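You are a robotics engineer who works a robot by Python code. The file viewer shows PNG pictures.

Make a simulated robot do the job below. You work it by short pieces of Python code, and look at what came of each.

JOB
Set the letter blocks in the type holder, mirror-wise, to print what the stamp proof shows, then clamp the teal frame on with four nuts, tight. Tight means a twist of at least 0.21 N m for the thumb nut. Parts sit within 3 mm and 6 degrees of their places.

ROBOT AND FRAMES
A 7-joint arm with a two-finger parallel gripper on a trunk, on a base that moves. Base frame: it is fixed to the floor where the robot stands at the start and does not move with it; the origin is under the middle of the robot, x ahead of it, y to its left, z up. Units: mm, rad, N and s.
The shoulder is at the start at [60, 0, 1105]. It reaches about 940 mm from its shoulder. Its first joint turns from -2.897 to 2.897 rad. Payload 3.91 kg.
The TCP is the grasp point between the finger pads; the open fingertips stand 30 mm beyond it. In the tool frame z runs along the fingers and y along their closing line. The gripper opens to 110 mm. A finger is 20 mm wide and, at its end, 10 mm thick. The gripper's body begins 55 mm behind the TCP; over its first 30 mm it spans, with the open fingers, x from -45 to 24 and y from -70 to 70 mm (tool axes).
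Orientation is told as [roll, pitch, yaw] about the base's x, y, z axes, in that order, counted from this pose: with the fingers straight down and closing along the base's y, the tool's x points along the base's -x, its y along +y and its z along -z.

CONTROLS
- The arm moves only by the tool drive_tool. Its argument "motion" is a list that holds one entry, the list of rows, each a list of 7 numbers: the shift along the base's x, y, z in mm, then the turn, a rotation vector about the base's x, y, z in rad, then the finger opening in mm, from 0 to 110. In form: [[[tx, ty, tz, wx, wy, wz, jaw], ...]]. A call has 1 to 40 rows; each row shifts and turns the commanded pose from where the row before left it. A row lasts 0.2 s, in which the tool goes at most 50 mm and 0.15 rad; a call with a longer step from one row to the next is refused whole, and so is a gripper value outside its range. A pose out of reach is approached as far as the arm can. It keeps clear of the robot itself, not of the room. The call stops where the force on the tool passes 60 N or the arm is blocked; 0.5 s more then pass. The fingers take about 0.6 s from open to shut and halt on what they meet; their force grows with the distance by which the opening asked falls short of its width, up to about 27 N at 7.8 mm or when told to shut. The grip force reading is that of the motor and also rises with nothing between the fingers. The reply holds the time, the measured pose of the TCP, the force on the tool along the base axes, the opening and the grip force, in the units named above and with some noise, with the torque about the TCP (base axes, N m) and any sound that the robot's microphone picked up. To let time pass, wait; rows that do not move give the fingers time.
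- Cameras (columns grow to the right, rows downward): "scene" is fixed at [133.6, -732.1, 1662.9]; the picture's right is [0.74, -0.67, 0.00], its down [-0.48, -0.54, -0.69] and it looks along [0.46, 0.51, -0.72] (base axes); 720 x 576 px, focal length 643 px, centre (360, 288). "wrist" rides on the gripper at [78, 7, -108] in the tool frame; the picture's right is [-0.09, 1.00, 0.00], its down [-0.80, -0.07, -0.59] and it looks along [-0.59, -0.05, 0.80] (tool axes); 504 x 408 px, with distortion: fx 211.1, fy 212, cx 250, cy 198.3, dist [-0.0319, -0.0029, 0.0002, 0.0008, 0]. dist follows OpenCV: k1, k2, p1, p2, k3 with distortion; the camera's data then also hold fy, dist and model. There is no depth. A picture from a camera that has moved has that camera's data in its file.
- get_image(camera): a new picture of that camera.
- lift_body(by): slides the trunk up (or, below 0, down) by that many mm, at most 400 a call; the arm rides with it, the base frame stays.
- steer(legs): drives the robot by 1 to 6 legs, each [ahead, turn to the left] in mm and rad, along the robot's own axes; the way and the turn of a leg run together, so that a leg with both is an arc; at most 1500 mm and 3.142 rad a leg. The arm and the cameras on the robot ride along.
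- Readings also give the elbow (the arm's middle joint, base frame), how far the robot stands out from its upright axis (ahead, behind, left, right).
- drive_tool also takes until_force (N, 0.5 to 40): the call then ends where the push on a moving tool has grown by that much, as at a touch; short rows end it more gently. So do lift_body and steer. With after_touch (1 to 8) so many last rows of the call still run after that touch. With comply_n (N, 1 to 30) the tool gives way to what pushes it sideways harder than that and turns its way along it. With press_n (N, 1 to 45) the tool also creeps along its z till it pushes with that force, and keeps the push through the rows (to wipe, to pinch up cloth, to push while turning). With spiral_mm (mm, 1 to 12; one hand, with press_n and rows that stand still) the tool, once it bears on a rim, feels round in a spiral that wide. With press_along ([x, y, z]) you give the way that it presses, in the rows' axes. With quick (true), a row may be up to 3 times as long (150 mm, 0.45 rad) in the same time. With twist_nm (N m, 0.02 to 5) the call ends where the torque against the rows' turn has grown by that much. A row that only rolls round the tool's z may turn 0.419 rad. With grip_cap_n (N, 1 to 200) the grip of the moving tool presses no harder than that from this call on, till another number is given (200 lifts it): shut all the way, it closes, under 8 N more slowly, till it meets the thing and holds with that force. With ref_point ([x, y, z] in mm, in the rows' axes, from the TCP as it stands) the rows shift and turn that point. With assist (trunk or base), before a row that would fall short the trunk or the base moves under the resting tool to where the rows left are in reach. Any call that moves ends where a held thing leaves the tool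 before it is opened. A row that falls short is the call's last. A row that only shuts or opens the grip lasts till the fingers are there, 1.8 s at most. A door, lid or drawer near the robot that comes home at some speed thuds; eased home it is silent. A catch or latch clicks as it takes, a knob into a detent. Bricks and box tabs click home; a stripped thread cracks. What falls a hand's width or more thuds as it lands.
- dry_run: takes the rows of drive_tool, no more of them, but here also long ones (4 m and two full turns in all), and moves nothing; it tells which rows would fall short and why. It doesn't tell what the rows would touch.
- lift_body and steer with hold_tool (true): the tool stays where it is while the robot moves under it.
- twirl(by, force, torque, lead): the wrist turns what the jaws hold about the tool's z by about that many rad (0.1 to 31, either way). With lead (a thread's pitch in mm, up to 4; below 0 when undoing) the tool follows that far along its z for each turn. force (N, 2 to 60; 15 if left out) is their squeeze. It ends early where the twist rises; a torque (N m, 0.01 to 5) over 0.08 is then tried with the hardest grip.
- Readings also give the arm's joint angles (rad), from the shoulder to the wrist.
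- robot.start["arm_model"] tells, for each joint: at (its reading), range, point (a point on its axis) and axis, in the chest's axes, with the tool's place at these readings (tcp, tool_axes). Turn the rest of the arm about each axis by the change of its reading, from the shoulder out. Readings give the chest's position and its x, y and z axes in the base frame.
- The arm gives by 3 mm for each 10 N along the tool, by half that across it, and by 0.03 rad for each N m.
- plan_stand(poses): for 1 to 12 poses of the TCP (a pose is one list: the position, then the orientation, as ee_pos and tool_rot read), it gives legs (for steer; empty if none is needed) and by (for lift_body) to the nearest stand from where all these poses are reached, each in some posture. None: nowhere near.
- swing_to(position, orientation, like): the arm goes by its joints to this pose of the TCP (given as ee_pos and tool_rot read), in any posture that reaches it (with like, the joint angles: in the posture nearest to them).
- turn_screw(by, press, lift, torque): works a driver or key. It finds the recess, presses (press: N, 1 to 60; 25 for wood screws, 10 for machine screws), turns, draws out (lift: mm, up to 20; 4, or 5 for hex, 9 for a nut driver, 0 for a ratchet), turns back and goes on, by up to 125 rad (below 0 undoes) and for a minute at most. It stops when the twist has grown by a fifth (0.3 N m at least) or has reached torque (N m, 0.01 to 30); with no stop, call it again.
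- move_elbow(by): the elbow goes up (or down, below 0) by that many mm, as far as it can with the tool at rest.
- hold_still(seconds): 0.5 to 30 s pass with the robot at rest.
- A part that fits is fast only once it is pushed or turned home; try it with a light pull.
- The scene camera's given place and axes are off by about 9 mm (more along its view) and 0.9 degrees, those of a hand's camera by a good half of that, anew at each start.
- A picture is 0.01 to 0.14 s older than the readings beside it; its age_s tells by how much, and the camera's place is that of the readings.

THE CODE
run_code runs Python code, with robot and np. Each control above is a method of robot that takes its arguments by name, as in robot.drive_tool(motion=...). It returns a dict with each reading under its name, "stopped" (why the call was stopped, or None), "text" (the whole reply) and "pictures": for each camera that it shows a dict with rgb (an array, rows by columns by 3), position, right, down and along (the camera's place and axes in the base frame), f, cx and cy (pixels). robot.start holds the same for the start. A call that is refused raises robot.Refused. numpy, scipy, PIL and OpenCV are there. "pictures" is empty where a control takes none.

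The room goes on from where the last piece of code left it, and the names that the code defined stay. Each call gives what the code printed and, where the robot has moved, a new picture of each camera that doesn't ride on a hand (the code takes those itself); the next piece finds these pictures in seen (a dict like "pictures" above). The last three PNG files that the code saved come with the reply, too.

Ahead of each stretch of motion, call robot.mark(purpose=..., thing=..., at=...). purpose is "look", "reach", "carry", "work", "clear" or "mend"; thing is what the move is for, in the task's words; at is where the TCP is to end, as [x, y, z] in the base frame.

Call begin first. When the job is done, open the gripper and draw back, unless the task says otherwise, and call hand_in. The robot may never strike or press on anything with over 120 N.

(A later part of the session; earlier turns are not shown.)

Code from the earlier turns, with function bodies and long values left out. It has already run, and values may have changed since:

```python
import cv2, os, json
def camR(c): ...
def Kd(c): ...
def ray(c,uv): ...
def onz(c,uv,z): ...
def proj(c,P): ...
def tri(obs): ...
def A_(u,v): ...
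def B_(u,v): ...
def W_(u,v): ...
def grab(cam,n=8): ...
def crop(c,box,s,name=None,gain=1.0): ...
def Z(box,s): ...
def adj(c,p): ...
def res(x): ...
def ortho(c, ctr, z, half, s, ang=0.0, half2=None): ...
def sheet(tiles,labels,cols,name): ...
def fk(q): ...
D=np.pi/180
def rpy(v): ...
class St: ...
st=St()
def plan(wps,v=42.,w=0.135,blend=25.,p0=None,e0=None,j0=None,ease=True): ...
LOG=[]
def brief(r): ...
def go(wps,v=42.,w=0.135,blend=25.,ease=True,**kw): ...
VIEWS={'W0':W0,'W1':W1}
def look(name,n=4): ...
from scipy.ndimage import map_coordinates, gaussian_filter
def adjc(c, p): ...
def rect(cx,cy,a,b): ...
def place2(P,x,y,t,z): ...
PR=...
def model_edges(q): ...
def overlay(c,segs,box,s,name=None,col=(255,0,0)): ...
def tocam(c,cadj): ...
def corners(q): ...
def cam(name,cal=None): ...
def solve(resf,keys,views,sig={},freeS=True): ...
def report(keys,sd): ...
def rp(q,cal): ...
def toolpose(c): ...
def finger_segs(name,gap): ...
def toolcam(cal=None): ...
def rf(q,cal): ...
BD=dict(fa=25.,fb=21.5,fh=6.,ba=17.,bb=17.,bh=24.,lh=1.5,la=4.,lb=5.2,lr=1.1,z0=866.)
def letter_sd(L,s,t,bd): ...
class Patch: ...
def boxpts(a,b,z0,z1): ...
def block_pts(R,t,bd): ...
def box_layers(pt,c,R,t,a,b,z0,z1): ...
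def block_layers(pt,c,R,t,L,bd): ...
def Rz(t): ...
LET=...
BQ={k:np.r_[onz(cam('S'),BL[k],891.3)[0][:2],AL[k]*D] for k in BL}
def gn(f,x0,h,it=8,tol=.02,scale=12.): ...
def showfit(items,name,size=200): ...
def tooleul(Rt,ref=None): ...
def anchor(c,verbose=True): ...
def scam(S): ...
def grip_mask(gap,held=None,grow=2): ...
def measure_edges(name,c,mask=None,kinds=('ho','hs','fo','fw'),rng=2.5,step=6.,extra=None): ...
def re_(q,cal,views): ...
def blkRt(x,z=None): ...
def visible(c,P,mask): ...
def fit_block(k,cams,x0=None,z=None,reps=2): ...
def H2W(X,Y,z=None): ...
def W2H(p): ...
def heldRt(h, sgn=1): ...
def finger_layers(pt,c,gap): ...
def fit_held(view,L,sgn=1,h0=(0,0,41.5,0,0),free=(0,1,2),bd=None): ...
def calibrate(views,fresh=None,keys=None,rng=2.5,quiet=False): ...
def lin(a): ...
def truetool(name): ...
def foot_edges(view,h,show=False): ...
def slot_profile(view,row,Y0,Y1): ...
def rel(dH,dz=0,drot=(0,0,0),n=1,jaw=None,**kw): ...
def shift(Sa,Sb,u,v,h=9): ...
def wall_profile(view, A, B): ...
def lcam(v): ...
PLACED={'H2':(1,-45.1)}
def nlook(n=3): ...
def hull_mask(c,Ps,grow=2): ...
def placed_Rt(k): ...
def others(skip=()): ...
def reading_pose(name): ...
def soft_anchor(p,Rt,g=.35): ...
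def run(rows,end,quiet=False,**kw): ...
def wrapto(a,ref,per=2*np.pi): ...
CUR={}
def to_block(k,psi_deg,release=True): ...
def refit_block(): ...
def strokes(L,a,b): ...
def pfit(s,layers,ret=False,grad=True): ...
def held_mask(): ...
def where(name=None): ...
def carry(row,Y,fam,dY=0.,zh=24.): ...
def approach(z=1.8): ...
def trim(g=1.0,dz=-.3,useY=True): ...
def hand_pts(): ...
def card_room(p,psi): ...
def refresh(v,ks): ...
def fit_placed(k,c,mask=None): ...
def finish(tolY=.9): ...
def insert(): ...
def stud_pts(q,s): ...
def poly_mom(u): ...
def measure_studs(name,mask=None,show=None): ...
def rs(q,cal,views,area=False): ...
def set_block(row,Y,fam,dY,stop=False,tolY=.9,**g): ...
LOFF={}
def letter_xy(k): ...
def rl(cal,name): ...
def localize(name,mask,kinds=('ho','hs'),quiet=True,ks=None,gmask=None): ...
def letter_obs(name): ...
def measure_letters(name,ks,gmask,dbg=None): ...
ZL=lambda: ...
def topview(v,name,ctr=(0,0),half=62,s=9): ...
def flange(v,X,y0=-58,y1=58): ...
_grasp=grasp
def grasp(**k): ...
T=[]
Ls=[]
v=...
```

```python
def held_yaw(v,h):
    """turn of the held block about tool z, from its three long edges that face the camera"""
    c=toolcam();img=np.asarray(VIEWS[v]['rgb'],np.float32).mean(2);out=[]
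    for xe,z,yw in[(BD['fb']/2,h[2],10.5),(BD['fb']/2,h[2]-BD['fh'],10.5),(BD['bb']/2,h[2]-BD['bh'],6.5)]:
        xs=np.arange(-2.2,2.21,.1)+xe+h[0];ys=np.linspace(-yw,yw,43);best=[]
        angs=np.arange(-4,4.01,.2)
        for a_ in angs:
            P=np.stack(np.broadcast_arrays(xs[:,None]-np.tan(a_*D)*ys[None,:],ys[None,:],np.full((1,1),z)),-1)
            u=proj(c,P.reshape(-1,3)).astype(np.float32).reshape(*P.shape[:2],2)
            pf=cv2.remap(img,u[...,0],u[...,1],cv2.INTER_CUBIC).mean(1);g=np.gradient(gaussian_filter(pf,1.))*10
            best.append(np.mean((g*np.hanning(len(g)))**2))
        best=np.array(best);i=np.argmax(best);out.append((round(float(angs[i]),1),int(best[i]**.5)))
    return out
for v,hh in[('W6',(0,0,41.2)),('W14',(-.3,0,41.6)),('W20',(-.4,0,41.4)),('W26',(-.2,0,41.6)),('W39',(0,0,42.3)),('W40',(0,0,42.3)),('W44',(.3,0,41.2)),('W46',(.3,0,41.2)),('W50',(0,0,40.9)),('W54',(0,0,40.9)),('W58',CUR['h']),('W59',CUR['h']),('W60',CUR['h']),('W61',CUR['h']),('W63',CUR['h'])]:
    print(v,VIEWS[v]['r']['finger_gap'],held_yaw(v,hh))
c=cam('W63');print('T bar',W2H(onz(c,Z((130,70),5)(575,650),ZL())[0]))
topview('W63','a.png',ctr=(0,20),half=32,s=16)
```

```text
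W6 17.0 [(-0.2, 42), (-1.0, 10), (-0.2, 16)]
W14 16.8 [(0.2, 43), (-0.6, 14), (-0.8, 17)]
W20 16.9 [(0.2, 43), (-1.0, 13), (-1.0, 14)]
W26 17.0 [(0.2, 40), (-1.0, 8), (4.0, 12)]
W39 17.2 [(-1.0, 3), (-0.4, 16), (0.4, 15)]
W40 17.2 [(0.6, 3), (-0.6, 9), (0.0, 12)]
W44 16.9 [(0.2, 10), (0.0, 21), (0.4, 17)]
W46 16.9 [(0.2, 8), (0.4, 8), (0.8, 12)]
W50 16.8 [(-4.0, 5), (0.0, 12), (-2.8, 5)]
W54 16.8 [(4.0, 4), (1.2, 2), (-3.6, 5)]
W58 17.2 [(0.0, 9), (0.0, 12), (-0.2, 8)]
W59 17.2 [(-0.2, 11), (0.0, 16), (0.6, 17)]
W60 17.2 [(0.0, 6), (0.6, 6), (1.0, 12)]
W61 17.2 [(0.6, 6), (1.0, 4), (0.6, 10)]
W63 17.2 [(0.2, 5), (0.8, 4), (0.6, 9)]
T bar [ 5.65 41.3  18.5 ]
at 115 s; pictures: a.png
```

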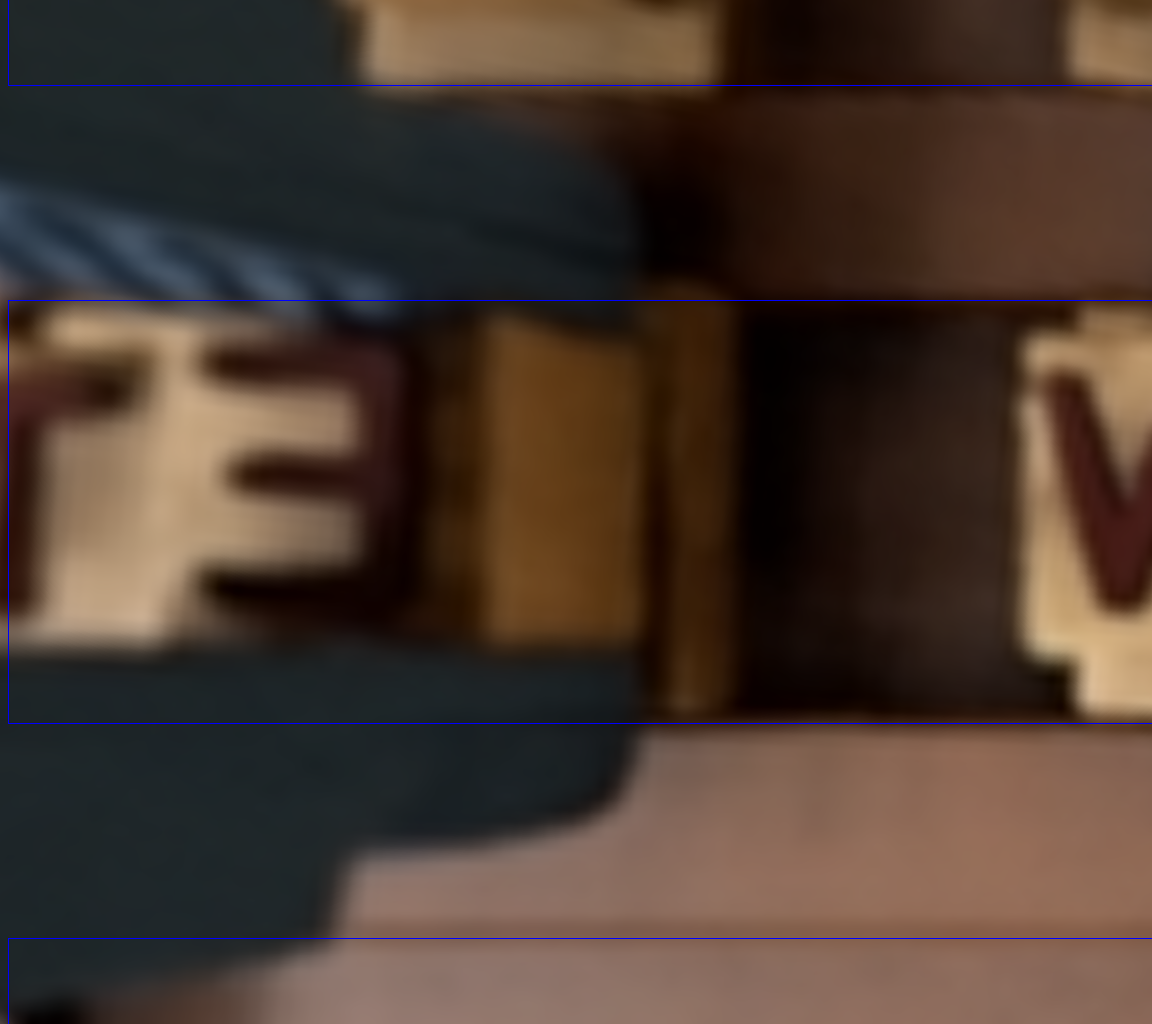

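```python
def fit_held_ms(v,L,sgn,hz):
    best=None
    for x0 in(-3,-1.5,0,1.5,3):
        h,er,it=fit_held(v,L,sgn,h0=(x0,-.3,hz,0,0),free=(0,1))
        if best is None or er<best[1]-.05: best=(h,er,it)
    return best
print('T2 in hand',[fit_held_ms(v,'T',-1,40.9)[:2] for v in['W49','W50','W56']])
print('E2 in hand',[fit_held_ms(v,'E',-1,41.3)[:2] for v in['W58','W59']])
PLACED['T2']=(0,42.0)
robot.mark(purpose="mend",thing="letter block E",at=(st.p+Rz(PR['ht'])@[-.9,2.4,-7]).round(1).tolist())
r=rel((-0.9,-1.7),1.6,n=2);CUR.update(Yin=19.0,Y=19.0);where()
if abs(CUR['err'][0])>.5: trim(g=.85,useY=False)
print(insert(),PLACED)
crop(VIEWS[CUR['v']],(130,70,370,230),5,'a.png')
```

```text
T2 in hand [(array([ 2.62, -0.59, 40.9 ,  0.  ,  0.  ]), 14.647522298898204), (array([ 2.02, -0.25, 40.9 ,  0.  ,  0.  ]), 14.244324033425169), (array([ 2.73, -0.33, 40.9 ,  0.  ,  0.  ]), 12.312604494324079)]
E2 in hand [(array([ 0.06, -0.09, 41.3 ,  0.  ,  0.  ]), 11.859562513176947), (array([-0.49, -0.02, 41.3 ,  0.  ,  0.  ]), 17.658145006346732)]
  ee [540.5, -217.7, 926.9] rot [0.0, 0.004, 1.354] F [0.1, -0.1, 0.2] T [-0.01, 0.0, 0.0] gap 17.2 grip 23.8 stop None
  W64 (104, 0, 5, 0.5) block [ 0.43 19.1  -0.39] to go [-0.55 -0.1 ] turn [ 0.05 -0.24  0.13]
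  W65 (105, 0, 5, 0.48) block [-0.21 18.12 -0.46] to go [0.09 0.88] turn [ 0.08 -0.26  0.14]
  ee [540.4, -217.8, 919.1] rot [-0.001, 0.004, 1.354] F [0.1, -0.7, 3.8] T [0.0, 0.01, 0.03] gap 17.2 grip 23.1 stop None
  W66 (98, 0, 5, 0.5) block [-0.11 18.61 -8.57] to go [-0.01  0.39] turn [ 0.11 -0.25  0.15]
True {'H2': (1, -44.7), 'O2': (1, -21.95), 'T1': (0, -44.5), 'MW': (0, -22.55), 'h1': (-1, -44.3), 'h2': (1, 44.2), 'E4': (1, 22.4), 'T2': (0, 42.0), 'E2': (0, 18.61)}
at 117 s; pictures: scene, a.png
```

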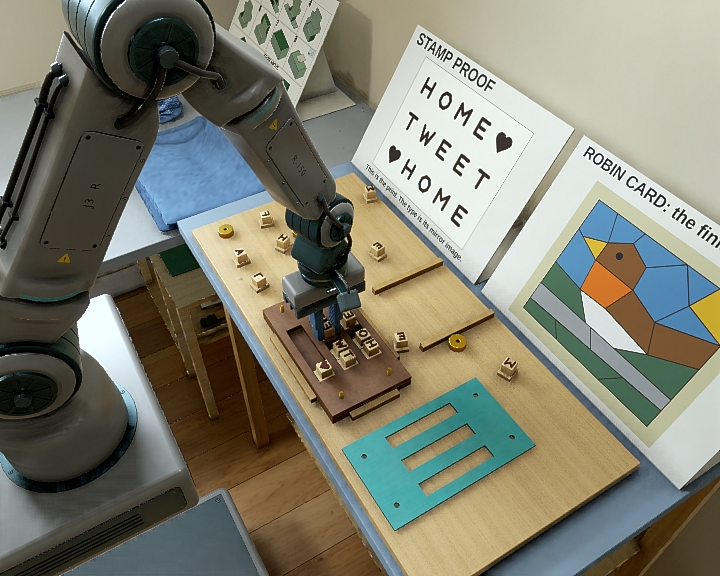

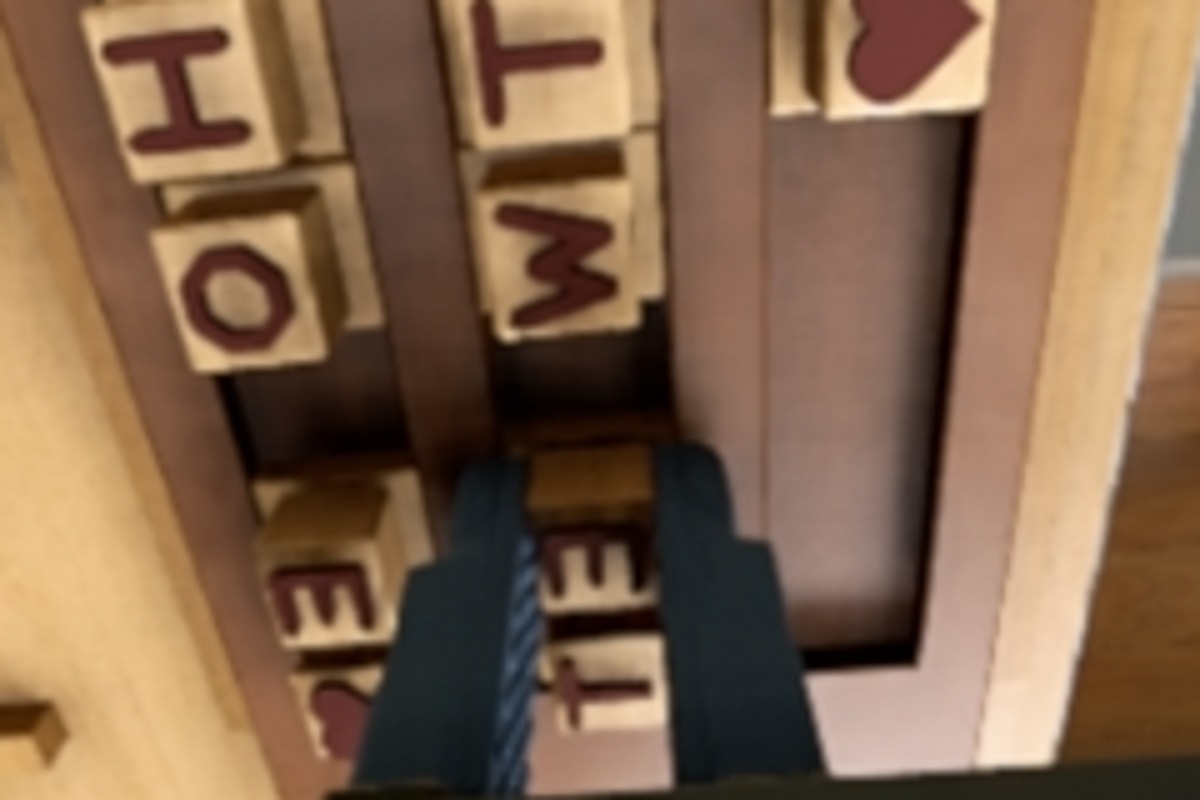

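```python
robot.mark(purpose="carry",thing="letter block E",at=(st.p+Rz(PR['ht'])@[0,4.8,0]).round(1).tolist())
M=Rz(PR['ht']);steps=[(0,1.0,.8),(0,1.6,0),(0,1.4,0),(0,1.0,0)]
rows=[[*map(float,M@s),0,0,0,8] for s in steps]
r=run(rows,np.r_[st.p+np.array(rows)[:,:3].sum(0),st.e],until_force=4)
PLACED['T2']=(0,44.6);CUR.update(Y=23.1,Yin=23.1);where();PLACED['E2']=(0,round(float(CUR['b'][1]),2))
print({k:(o_-letter_xy(k)).round(1).tolist() for k,o_ in letter_obs(CUR['v']).items()})
topview(CUR['v'],'a.png')
def grasp(hz0=42.0,op=32):
    k=CUR['k'];x=CUR['x'];p=CUR['ppre'];e=CUR['epre']
    psi=wrapto(x[2]-np.pi/2,e[2],np.pi);psi=.5*(psi+wrapto(BQ[k][2]-np.pi/2,e[2],np.pi))
    tgt=st.p+np.r_[x[:2]-p[:2],BD['z0']+hz0-p[2]];yaw=st.e[2]+psi-e[2]
    rows,Y=plan([(np.r_[tgt[:2],st.p[2]-8],[0,0,yaw],op),(tgt,[0,0,yaw],op)],v=13,blend=4)
    rows.append([0,0,0,0,0,0,8]);r=run(rows,Y[-1]);assert r['stopped'] is None and 15.5<r['finger_gap']<18.6,r['text']
    v=nlook();pg,Rt=reading_pose(v)
    hz=.4*(pg[2]-BD['z0'])+.6*hz0-.7
    h,er,it=fit_held_ms(v,LET[k],CUR['sgn'],hz);h[0]+=.3;CUR.update(h=h,hit=it,gv=v)
    print(' held',h[:3],round(er,1));soft_anchor(pg,Rt)
def refit_block():
    k=CUR['k'];v=nlook();p,Rt=reading_pose(v);soft_anchor(p,Rt);x0=BQ[k].copy()
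    ax=Rt[:2,0];F=[fit_block(k,[(cam(v),grip_mask(32,grow=1))],x0+np.r_[ax*s,0]) for s in(-2.2,0,2.2)]
    x,e,it=min(F,key=lambda t:t[1]);CUR.update(pre=v,x=x,it=it,ppre=p,epre=tooleul(Rt,st.e[2]))
    print(k,v,'fit',x[:2],round(x[2]/D,1),'moved',(x-x0)[:2],round((x-x0)[2]/D,1),'rms',[round(f[1],1) for f in F])
    CUR['ok']=np.linalg.norm((x-x0)[:2])<4 and abs((x-x0)[2])<5*D and e<20
    return v
```

```text
ee [541.4, -213.6, 919.4] rot [0.0, 0.008, 1.352] F [0.3, -2.7, -0.4] T [-0.07, -0.02, 0.04] gap 17.2 grip 23.4 stop None
  W67 (99, 0, 5, 0.47) block [-0.1  22.68 -8.5 ] to go [-0.02  0.42] turn [ 0.12 -0.4   0.12]
{'H2': [0.0, 0.1], 'O2': [-0.1, 0.2], 'T1': [0.1, 0.1], 'MW': [-0.0, 0.1], 'h1': [-0.1, 0.1]}
at 118 s; pictures: scene, a.png
```

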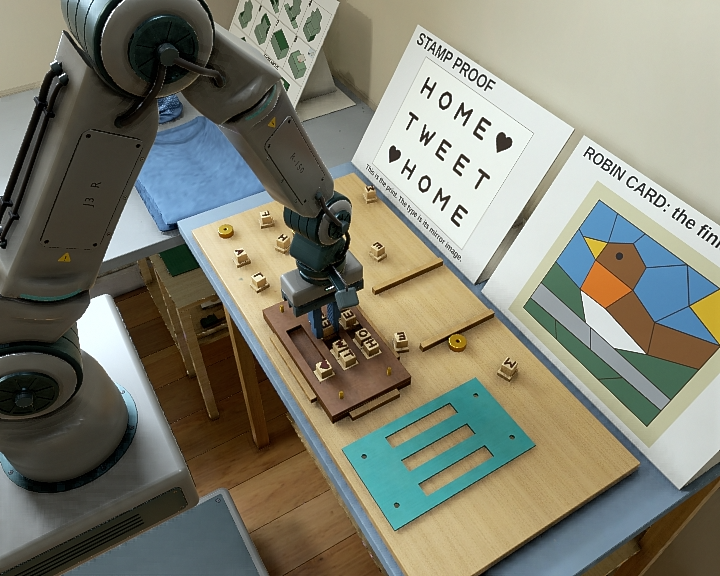

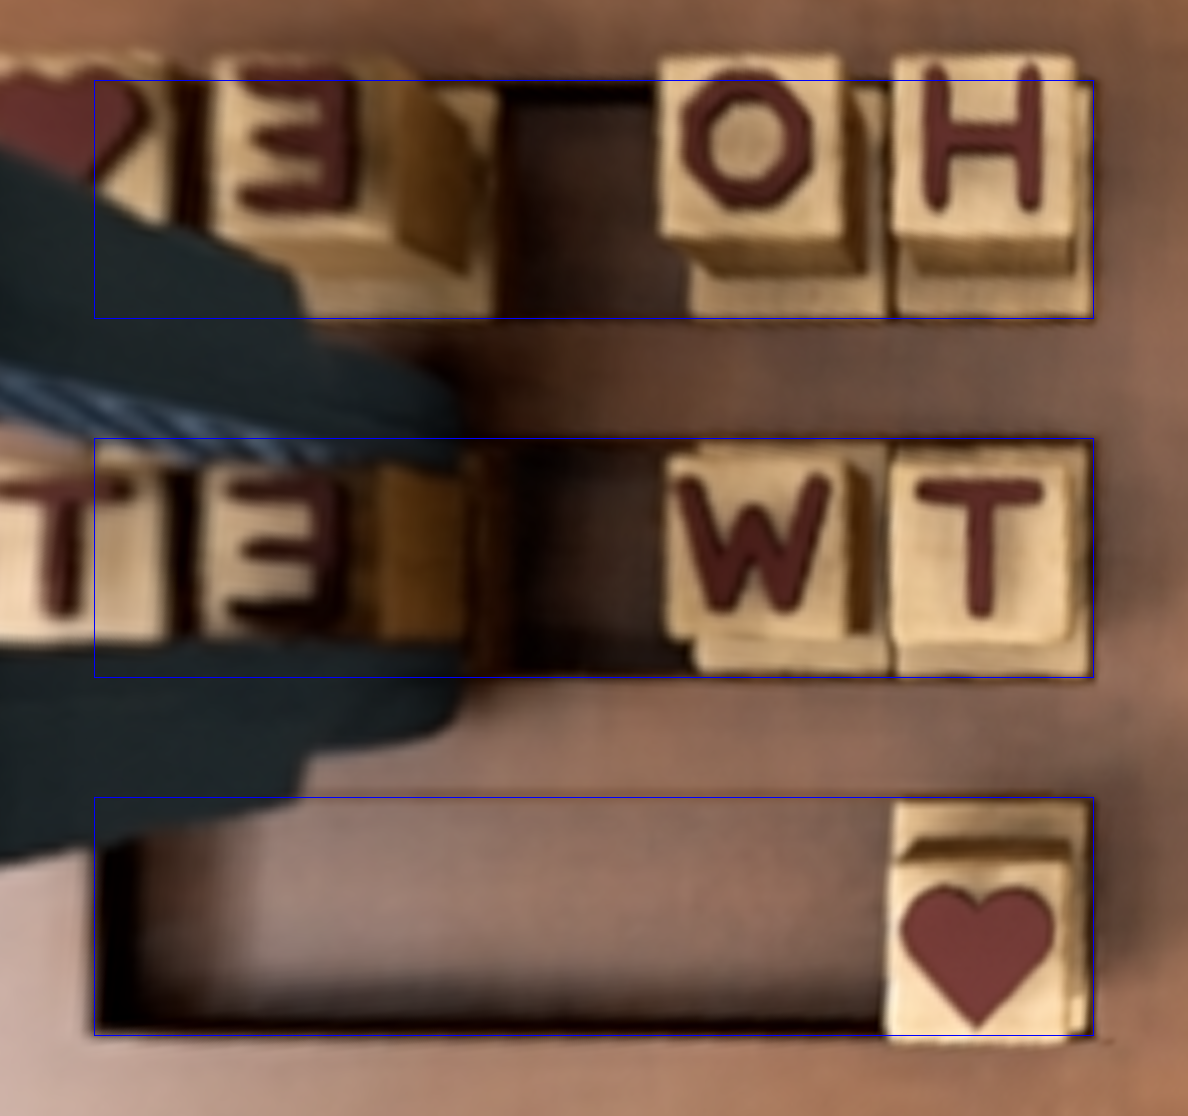

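```python
v=to_block('Mfar',-25)
crop(VIEWS[v],(0,0,504,260),3,'b.png');print(CUR['ok'],CUR['sgn'])
if CUR['ok']:
    grasp();showfit([CUR['it'][0],CUR['hit']],'c.png',300);carry(1,0.2,'B',0.);approach()
    topview(CUR['v'],'a.png',ctr=(30,0),half=36,s=13)
```

```text
ee [833.7, -7.3, 930.4] rot [-0.002, 0.001, -0.438] F [-1.1, 0.6, 0.2] T [-0.02, 0.0, 0.03] gap 31.8 grip 0.0 stop None
Mfar W68 fit [837.27  -7.3 ] -115.8 moved [2.25 0.89] -0.6 rms [12.8, 12.8, 18.2]
True -1
  ee [836.7, -6.2, 907.2] rot [-0.002, 0.002, -0.449] F [-0.1, -0.4, 1.8] T [-0.01, -0.01, 0.0] gap 17.4 grip 24.3 stop None
 held [-0.42 -0.02 41.26] 12.4
  ee [574.9, -247.5, 949.1] rot [0.001, -0.003, 1.358] F [-0.3, -0.3, 0.0] T [-0.04, -0.02, -0.03] gap 17.4 grip 24.4 stop None
  W70 (92, 1, 5, 0.59) block [39.48 -1.81 22.5 ] to go [0.27 2.01] turn [ 0.18  0.17 -0.12]
  ee [577.8, -244.0, 927.0] rot [-0.001, -0.003, 1.356] F [0.2, 0.3, 0.6] T [0.0, 0.04, -0.01] gap 17.4 grip 24.0 stop None
  W71 (96, 0, 5, 0.57) block [40.23  0.8   0.9 ] to go [-0.48 -0.6 ] turn [ 0.17  0.15 -0.09]
at 129 s; pictures: scene, b.png, c.png, a.png
```

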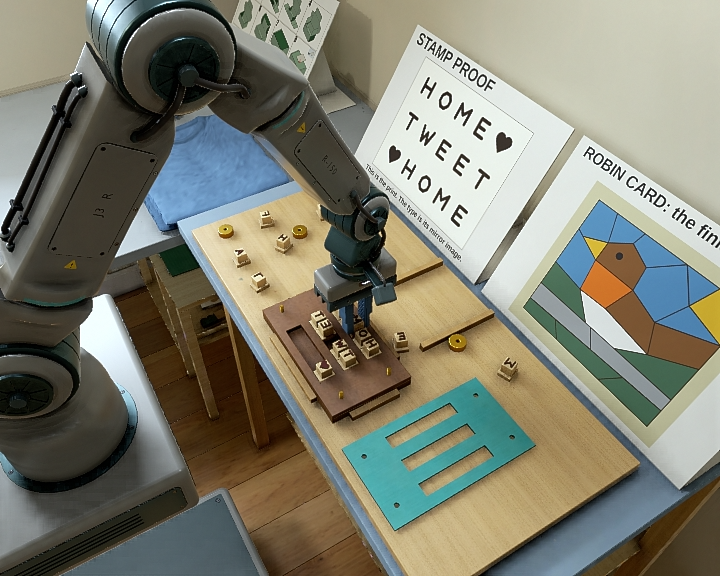

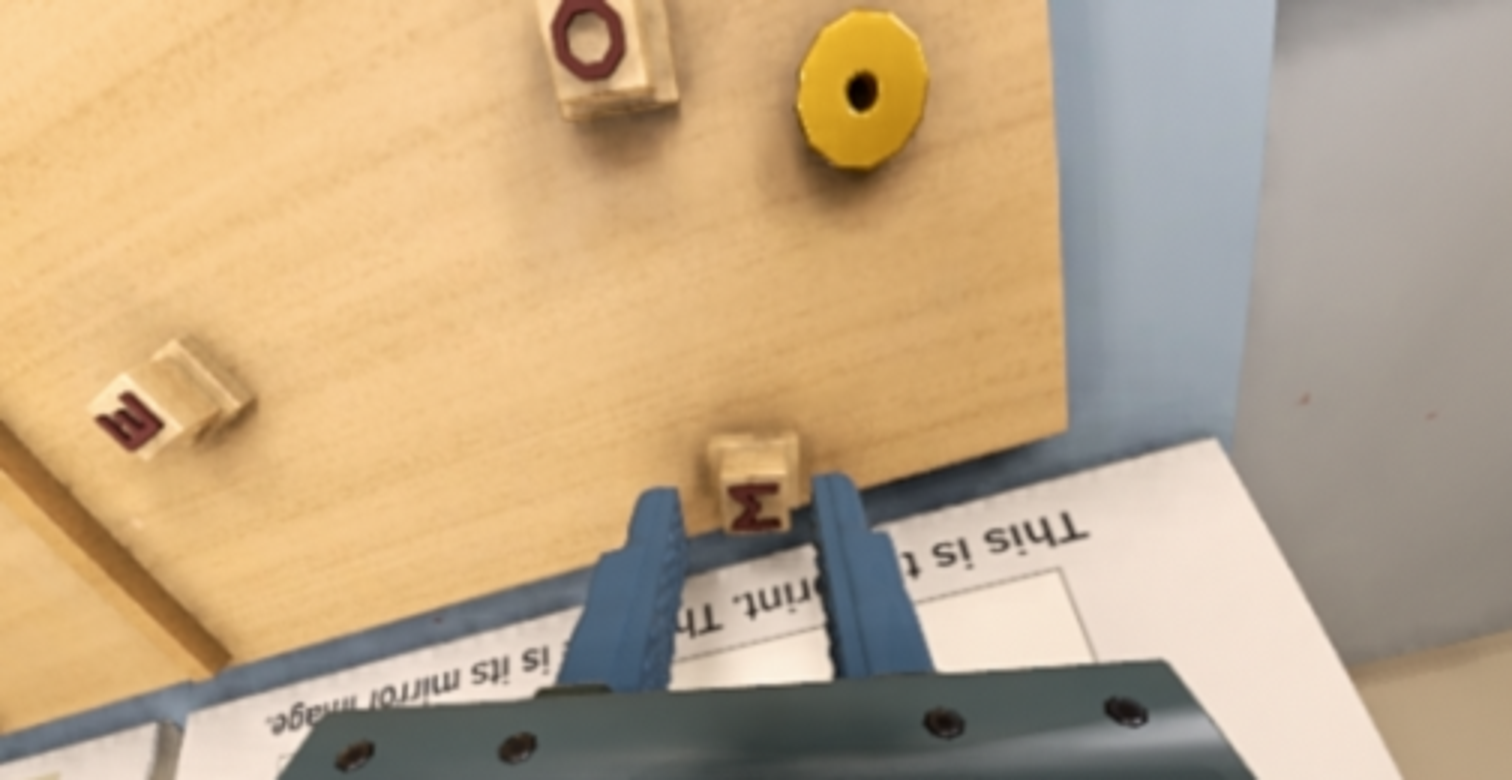

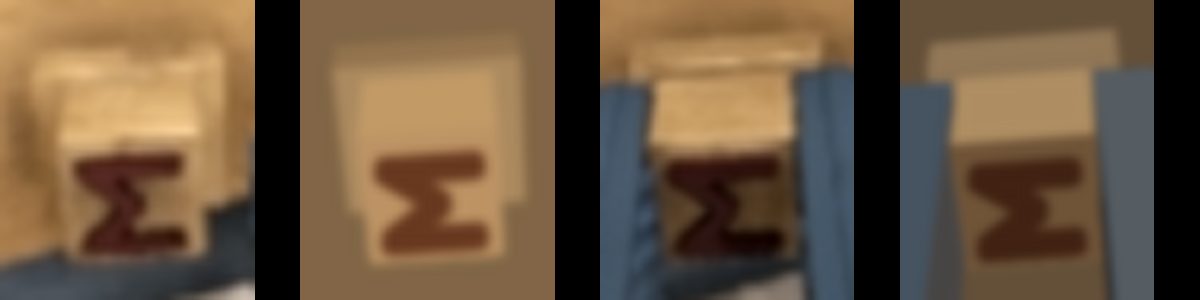

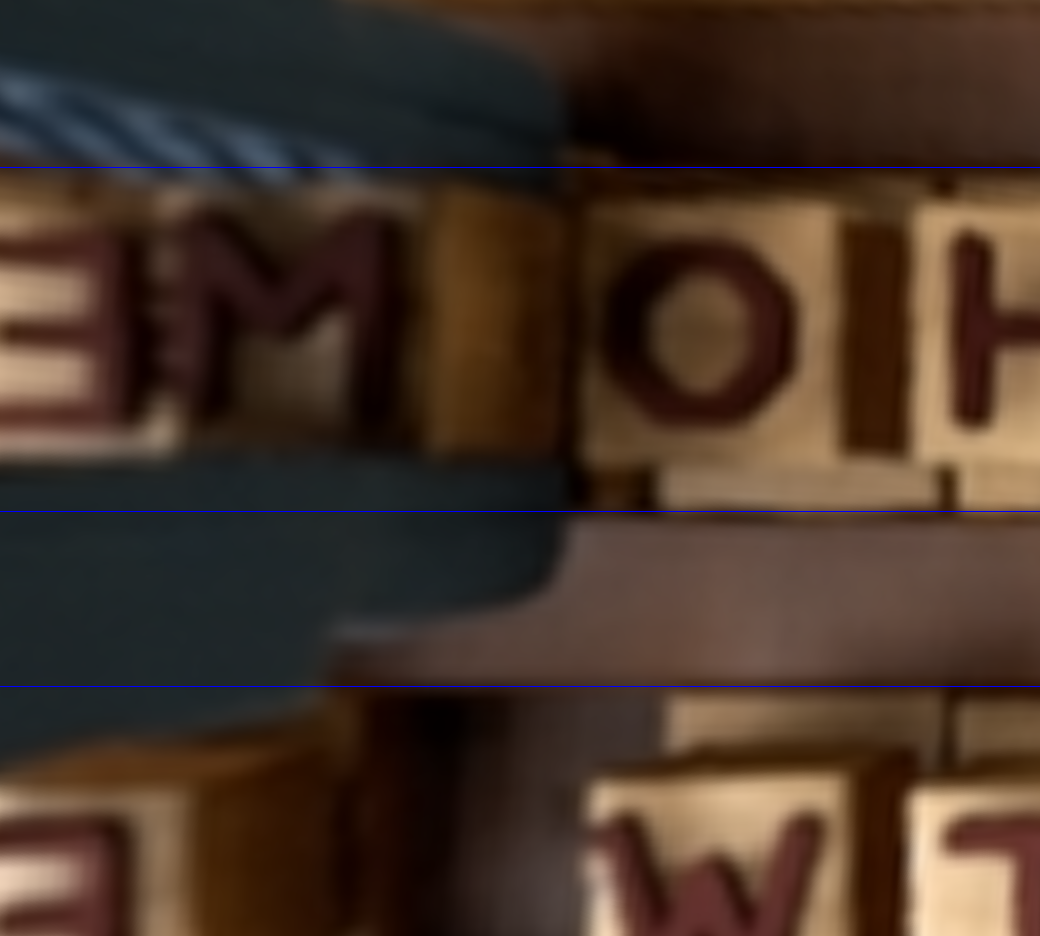

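```python
def trim(g=1.0,dz=-.3,useY=True,ty=.5):
    e=CUR['err']*[g,g if useY and abs(CUR['err'][1])>ty else 0]
    r=rel(e,dz if CUR['b'][2]>1.2 else 0,n=1,quiet=True);where()
def finish(tolY=.9):
    for i in range(3):
        if abs(CUR['err'][0])<=.5 and abs(CUR['err'][1])<tolY: break
        trim(g=.85,ty=min(.5,tolY*.7))
    if abs(CUR['err'][0])<=.55: print('IN' if insert() else 'NOT IN',PLACED)
finish(tolY=.42)
topview(CUR['v'],'a.png')
```

```text
W72 (96, 0, 5, 0.59) block [40.27  0.23  0.8 ] to go [-0.52 -0.03] turn [ 0.17  0.15 -0.07]
  W73 (96, 1, 5, 0.61) block [39.84 -0.95  0.82] to go [-0.09  1.15] turn [ 0.16  0.24 -0.02]
  W74 (95, 0, 6, 0.58) block [39.15  0.5   1.59] to go [ 0.6 -0.3] turn [ 0.21  0.18 -0.06]
at 130 s; pictures: scene, a.png
```

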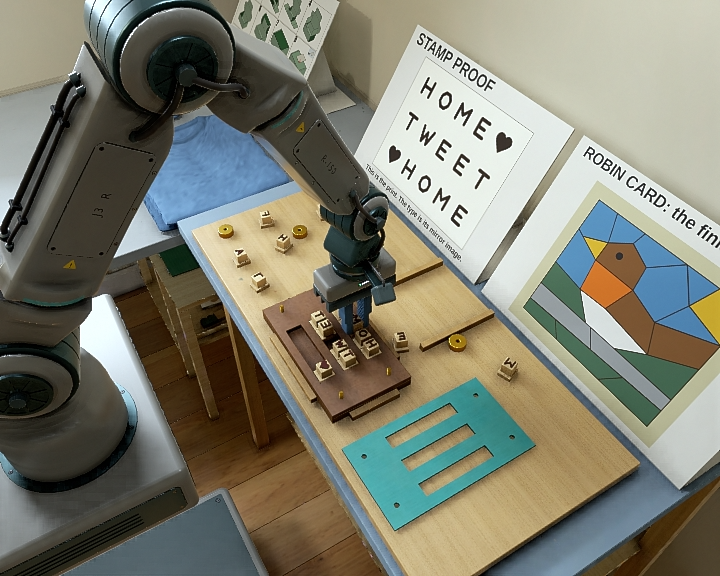

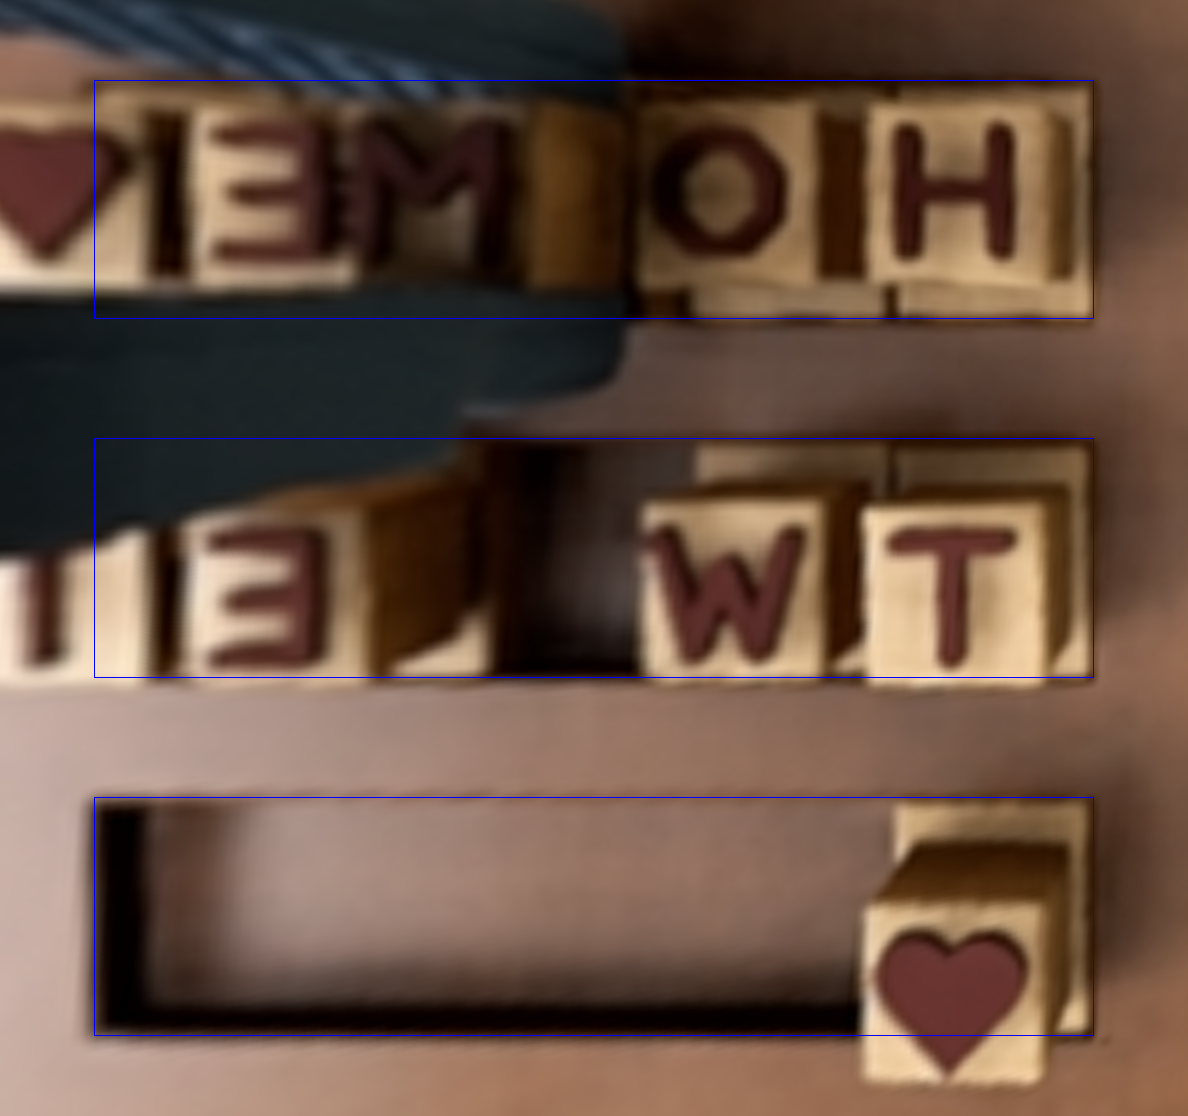

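```python
print('IN' if insert() else 'NOT IN',PLACED)
topview(CUR['v'],'a.png')
```

```text
ee [576.2, -246.1, 924.3] rot [-0.001, -0.003, 1.356] F [0.2, 0.7, -0.4] T [-0.03, 0.01, 0.0] gap 17.4 grip 23.8 stop stopped in row 5: the force on the tool changed by as much as was asked;
  W75 (96, 0, 5, 0.58) block [39.85  0.04 -2.92] to go [-0.1   0.16] turn [ 0.16  0.16 -0.08]
NOT IN {'H2': (1, -44.7), 'O2': (1, -21.95), 'T1': (0, -44.5), 'MW': (0, -22.55), 'h1': (-1, -44.3), 'h2': (1, 44.2), 'E4': (1, 22.4), 'T2': (0, 44.6), 'E2': (0, 22.68)}
at 132 s; pictures: scene, a.png
```

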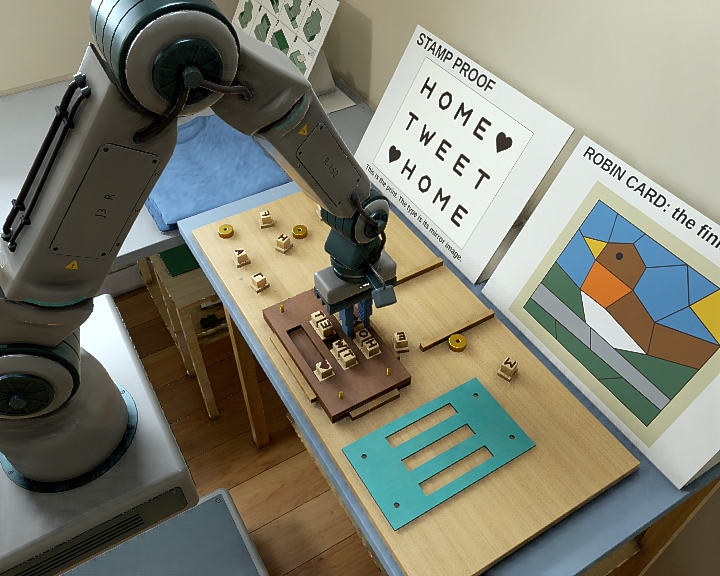

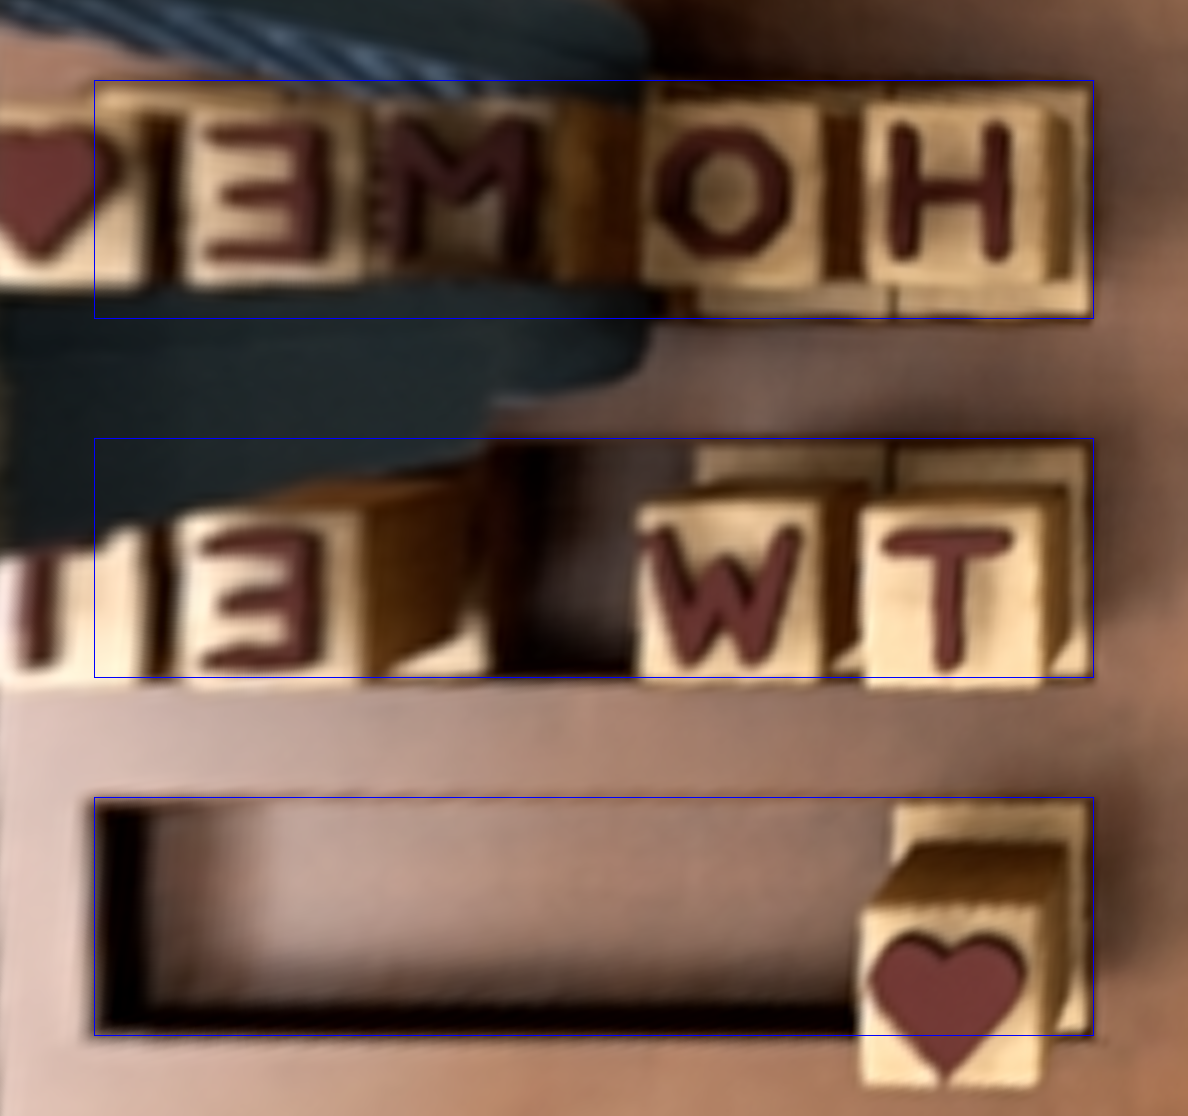

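```python
def seat():
    d=8.8+CUR['b'][2];n=max(2,int(np.ceil(d/1.6)))
    r=rel((0,0),-d,n=n,until_force=6);where();CUR['in']=CUR['b'][2]<-6.8
    if CUR['in']: PLACED[CUR['k']]=(CUR['row'],round(float(CUR['b'][1]),2))
    return CUR['in']
print(seat(),PLACED)
print({k:(o_-letter_xy(k)).round(1).tolist() for k,o_ in letter_obs(CUR['v']).items()})
topview(CUR['v'],'a.png')
if CUR['in']:
    v=to_block('H1',102)
    crop(VIEWS[v],(0,0,504,260),3,'b.png');print(CUR['ok'],CUR['sgn'])
```

```text
ee [576.8, -246.0, 918.5] rot [-0.001, -0.003, 1.356] F [-0.4, -0.5, 0.1] T [0.0, 0.01, 0.01] gap 17.4 grip 24.4 stop None
  W76 (92, 0, 4, 0.6) block [39.79 -0.62 -8.4 ] to go [-0.04  0.82] turn [ 0.2   0.18 -0.06]
True {'H2': (1, -44.7), 'O2': (1, -21.95), 'T1': (0, -44.5), 'MW': (0, -22.55), 'h1': (-1, -44.3), 'h2': (1, 44.2), 'E4': (1, 22.4), 'T2': (0, 44.6), 'E2': (0, 22.68), 'Mfar': (1, -0.62)}
{'H2': [0.0, 0.2], 'T1': [0.1, 0.2], 'MW': [0.1, 0.1], 'h1': [-0.0, 0.1]}
  ee [625.5, -3.8, 933.7] rot [0.003, 0.002, 1.796] F [0.2, -0.3, -0.5] T [0.0, 0.03, -0.01] gap 32.1 grip 0.1 stop None
H1 W77 fit [625.62  -1.19] 12.7 moved [-0.25  3.68] -0.4 rms [15.2, 27.7, 27.7]
True -1
at 136 s; pictures: scene, a.png, b.png
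```

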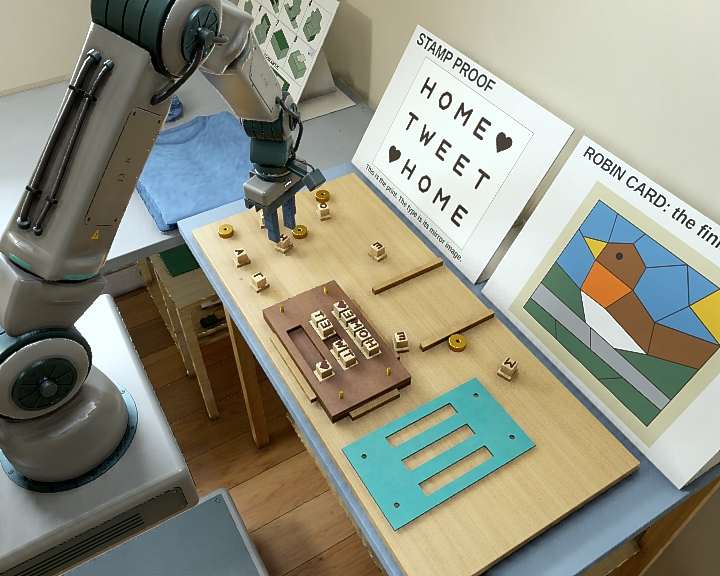

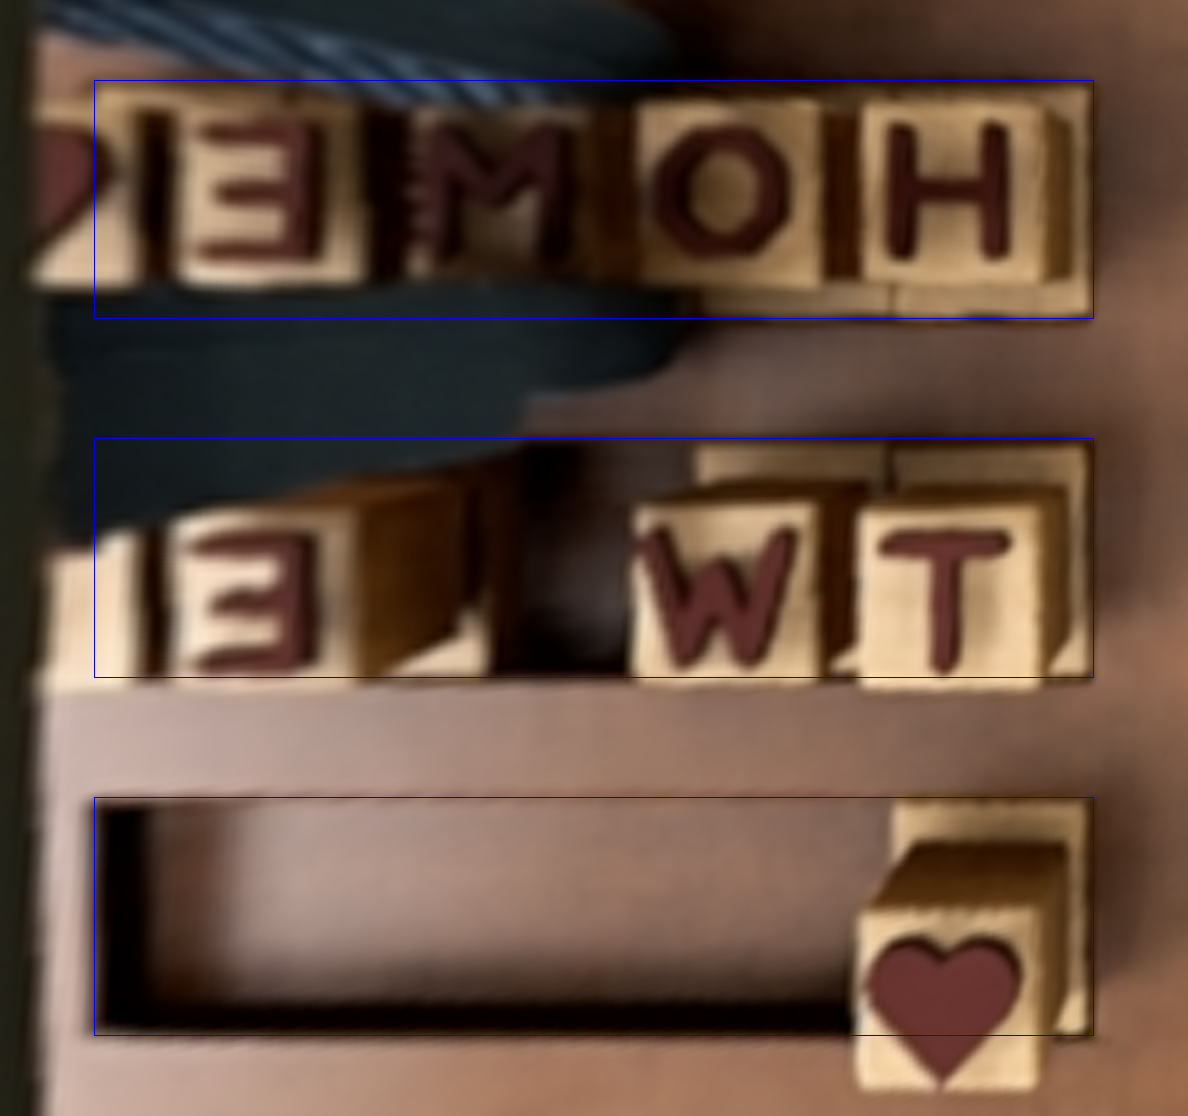

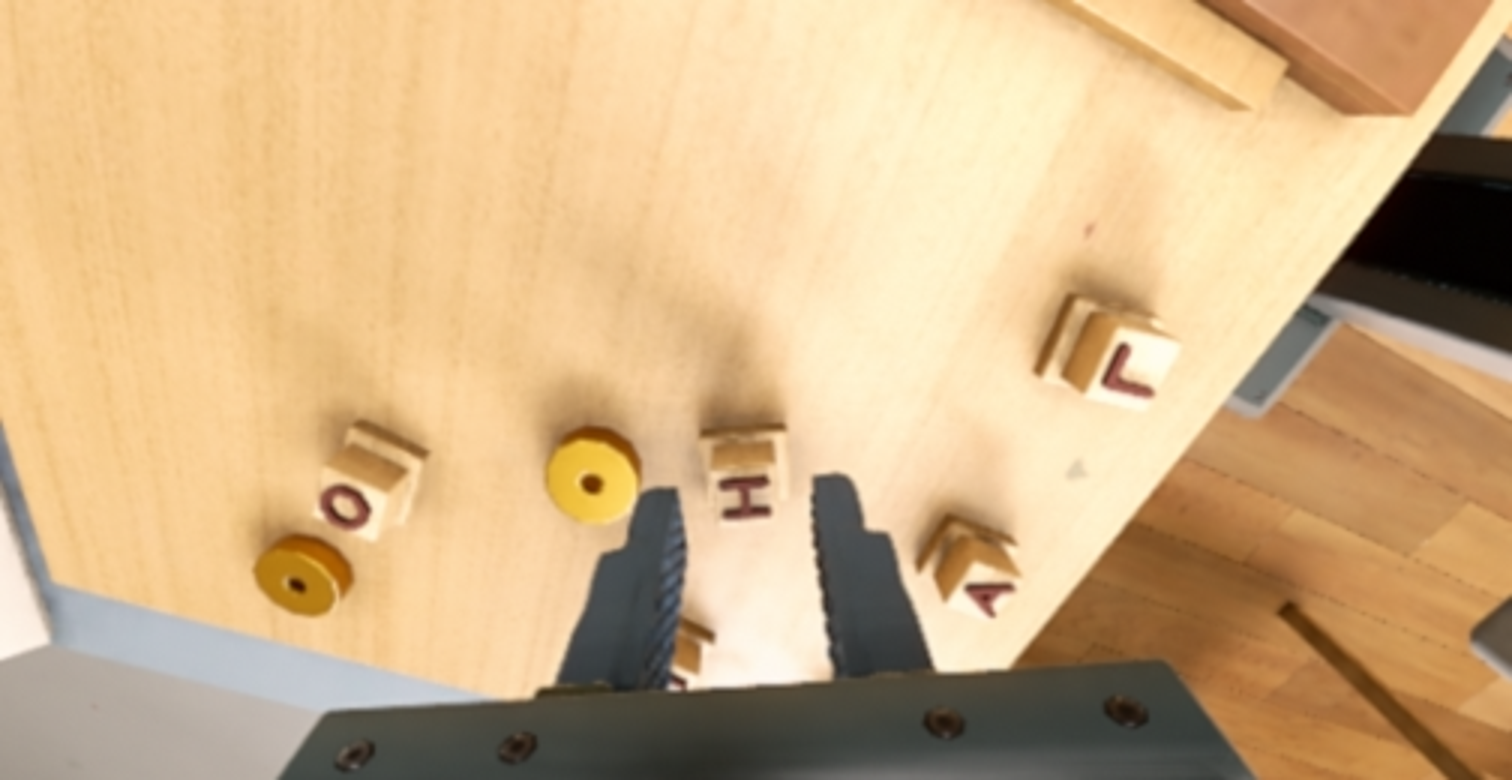

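```python
PLACED['O2']=(1,-22.5)
def finish(tolY=.9):
    for i in range(3):
        if abs(CUR['err'][0])<=.62 and abs(CUR['err'][1])<tolY: break
        trim(g=.8,ty=min(.5,tolY*.7))
    if abs(CUR['err'][0])<=.7:
        ok=insert()
        if not ok and CUR['b'][2]<-2.3: ok=seat()
        print('IN' if ok else 'NOT IN',PLACED)
grasp(op=28);showfit([CUR['it'][0],CUR['hit']],'c.png',300);carry(-1,-23.2,'B',2.2);approach();finish(1.1)
print({k:(o_-letter_xy(k)).round(1).tolist() for k,o_ in letter_obs(CUR['v']).items()})
topview(CUR['v'],'a.png')
```

```text
ee [626.8, -3.7, 907.7] rot [0.003, 0.002, 1.795] F [-0.2, -0.1, 0.2] T [0.0, -0.01, 0.0] gap 17.1 grip 24.3 stop None
 held [ 0.26  0.   41.58] 13.9
  ee [494.2, -251.9, 951.5] rot [0.004, 0.003, 1.359] F [0.3, 0.2, -0.5] T [0.02, -0.01, -0.01] gap 17.1 grip 23.7 stop None
  W79 (60, 2, 6, 0.56) block [-38.68 -24.01  24.19] to go [-1.31  3.01] turn [-0.24 -0.17  0.02]
  ee [493.9, -247.8, 928.6] rot [0.004, 0.003, 1.359] F [0.7, -0.5, 0.2] T [-0.02, 0.0, 0.0] gap 17.1 grip 24.1 stop None
  W80 (65, 2, 5, 0.57) block [-39.56 -21.27   2.65] to go [-0.43  0.27] turn [-0.13 -0.21 -0.02]
  ee [493.9, -250.5, 919.5] rot [0.004, 0.003, 1.359] F [0.4, 0.3, 0.8] T [0.0, 0.01, 0.04] gap 17.1 grip 24.2 stop stopped in row 7: the force on the tool changed by as much as was asked; the
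  W81 (68, 2, 4, 0.53) block [-39.61 -23.15  -7.67] to go [-0.38  2.15] turn [-0.23 -0.26 -0.  ]
IN {'H2': (1, -44.7), 'O2': (1, -22.5), 'T1': (0, -44.5), 'MW': (0, -22.55), 'h1': (-1, -44.3), 'h2': (1, 44.2), 'E4': (1, 22.4), 'T2': (0, 44.6), 'E2': (0, 22.68), 'Mfar': (1, -0.62), 'H1': (-1, -23.15)}
{'H2': [0.1, -0.2], 'O2': [0.0, -0.6], 'T1': [0.1, -0.1], 'Mfar': [0.4, -0.3]}
at 143 s; pictures: scene, c.png, a.png
```

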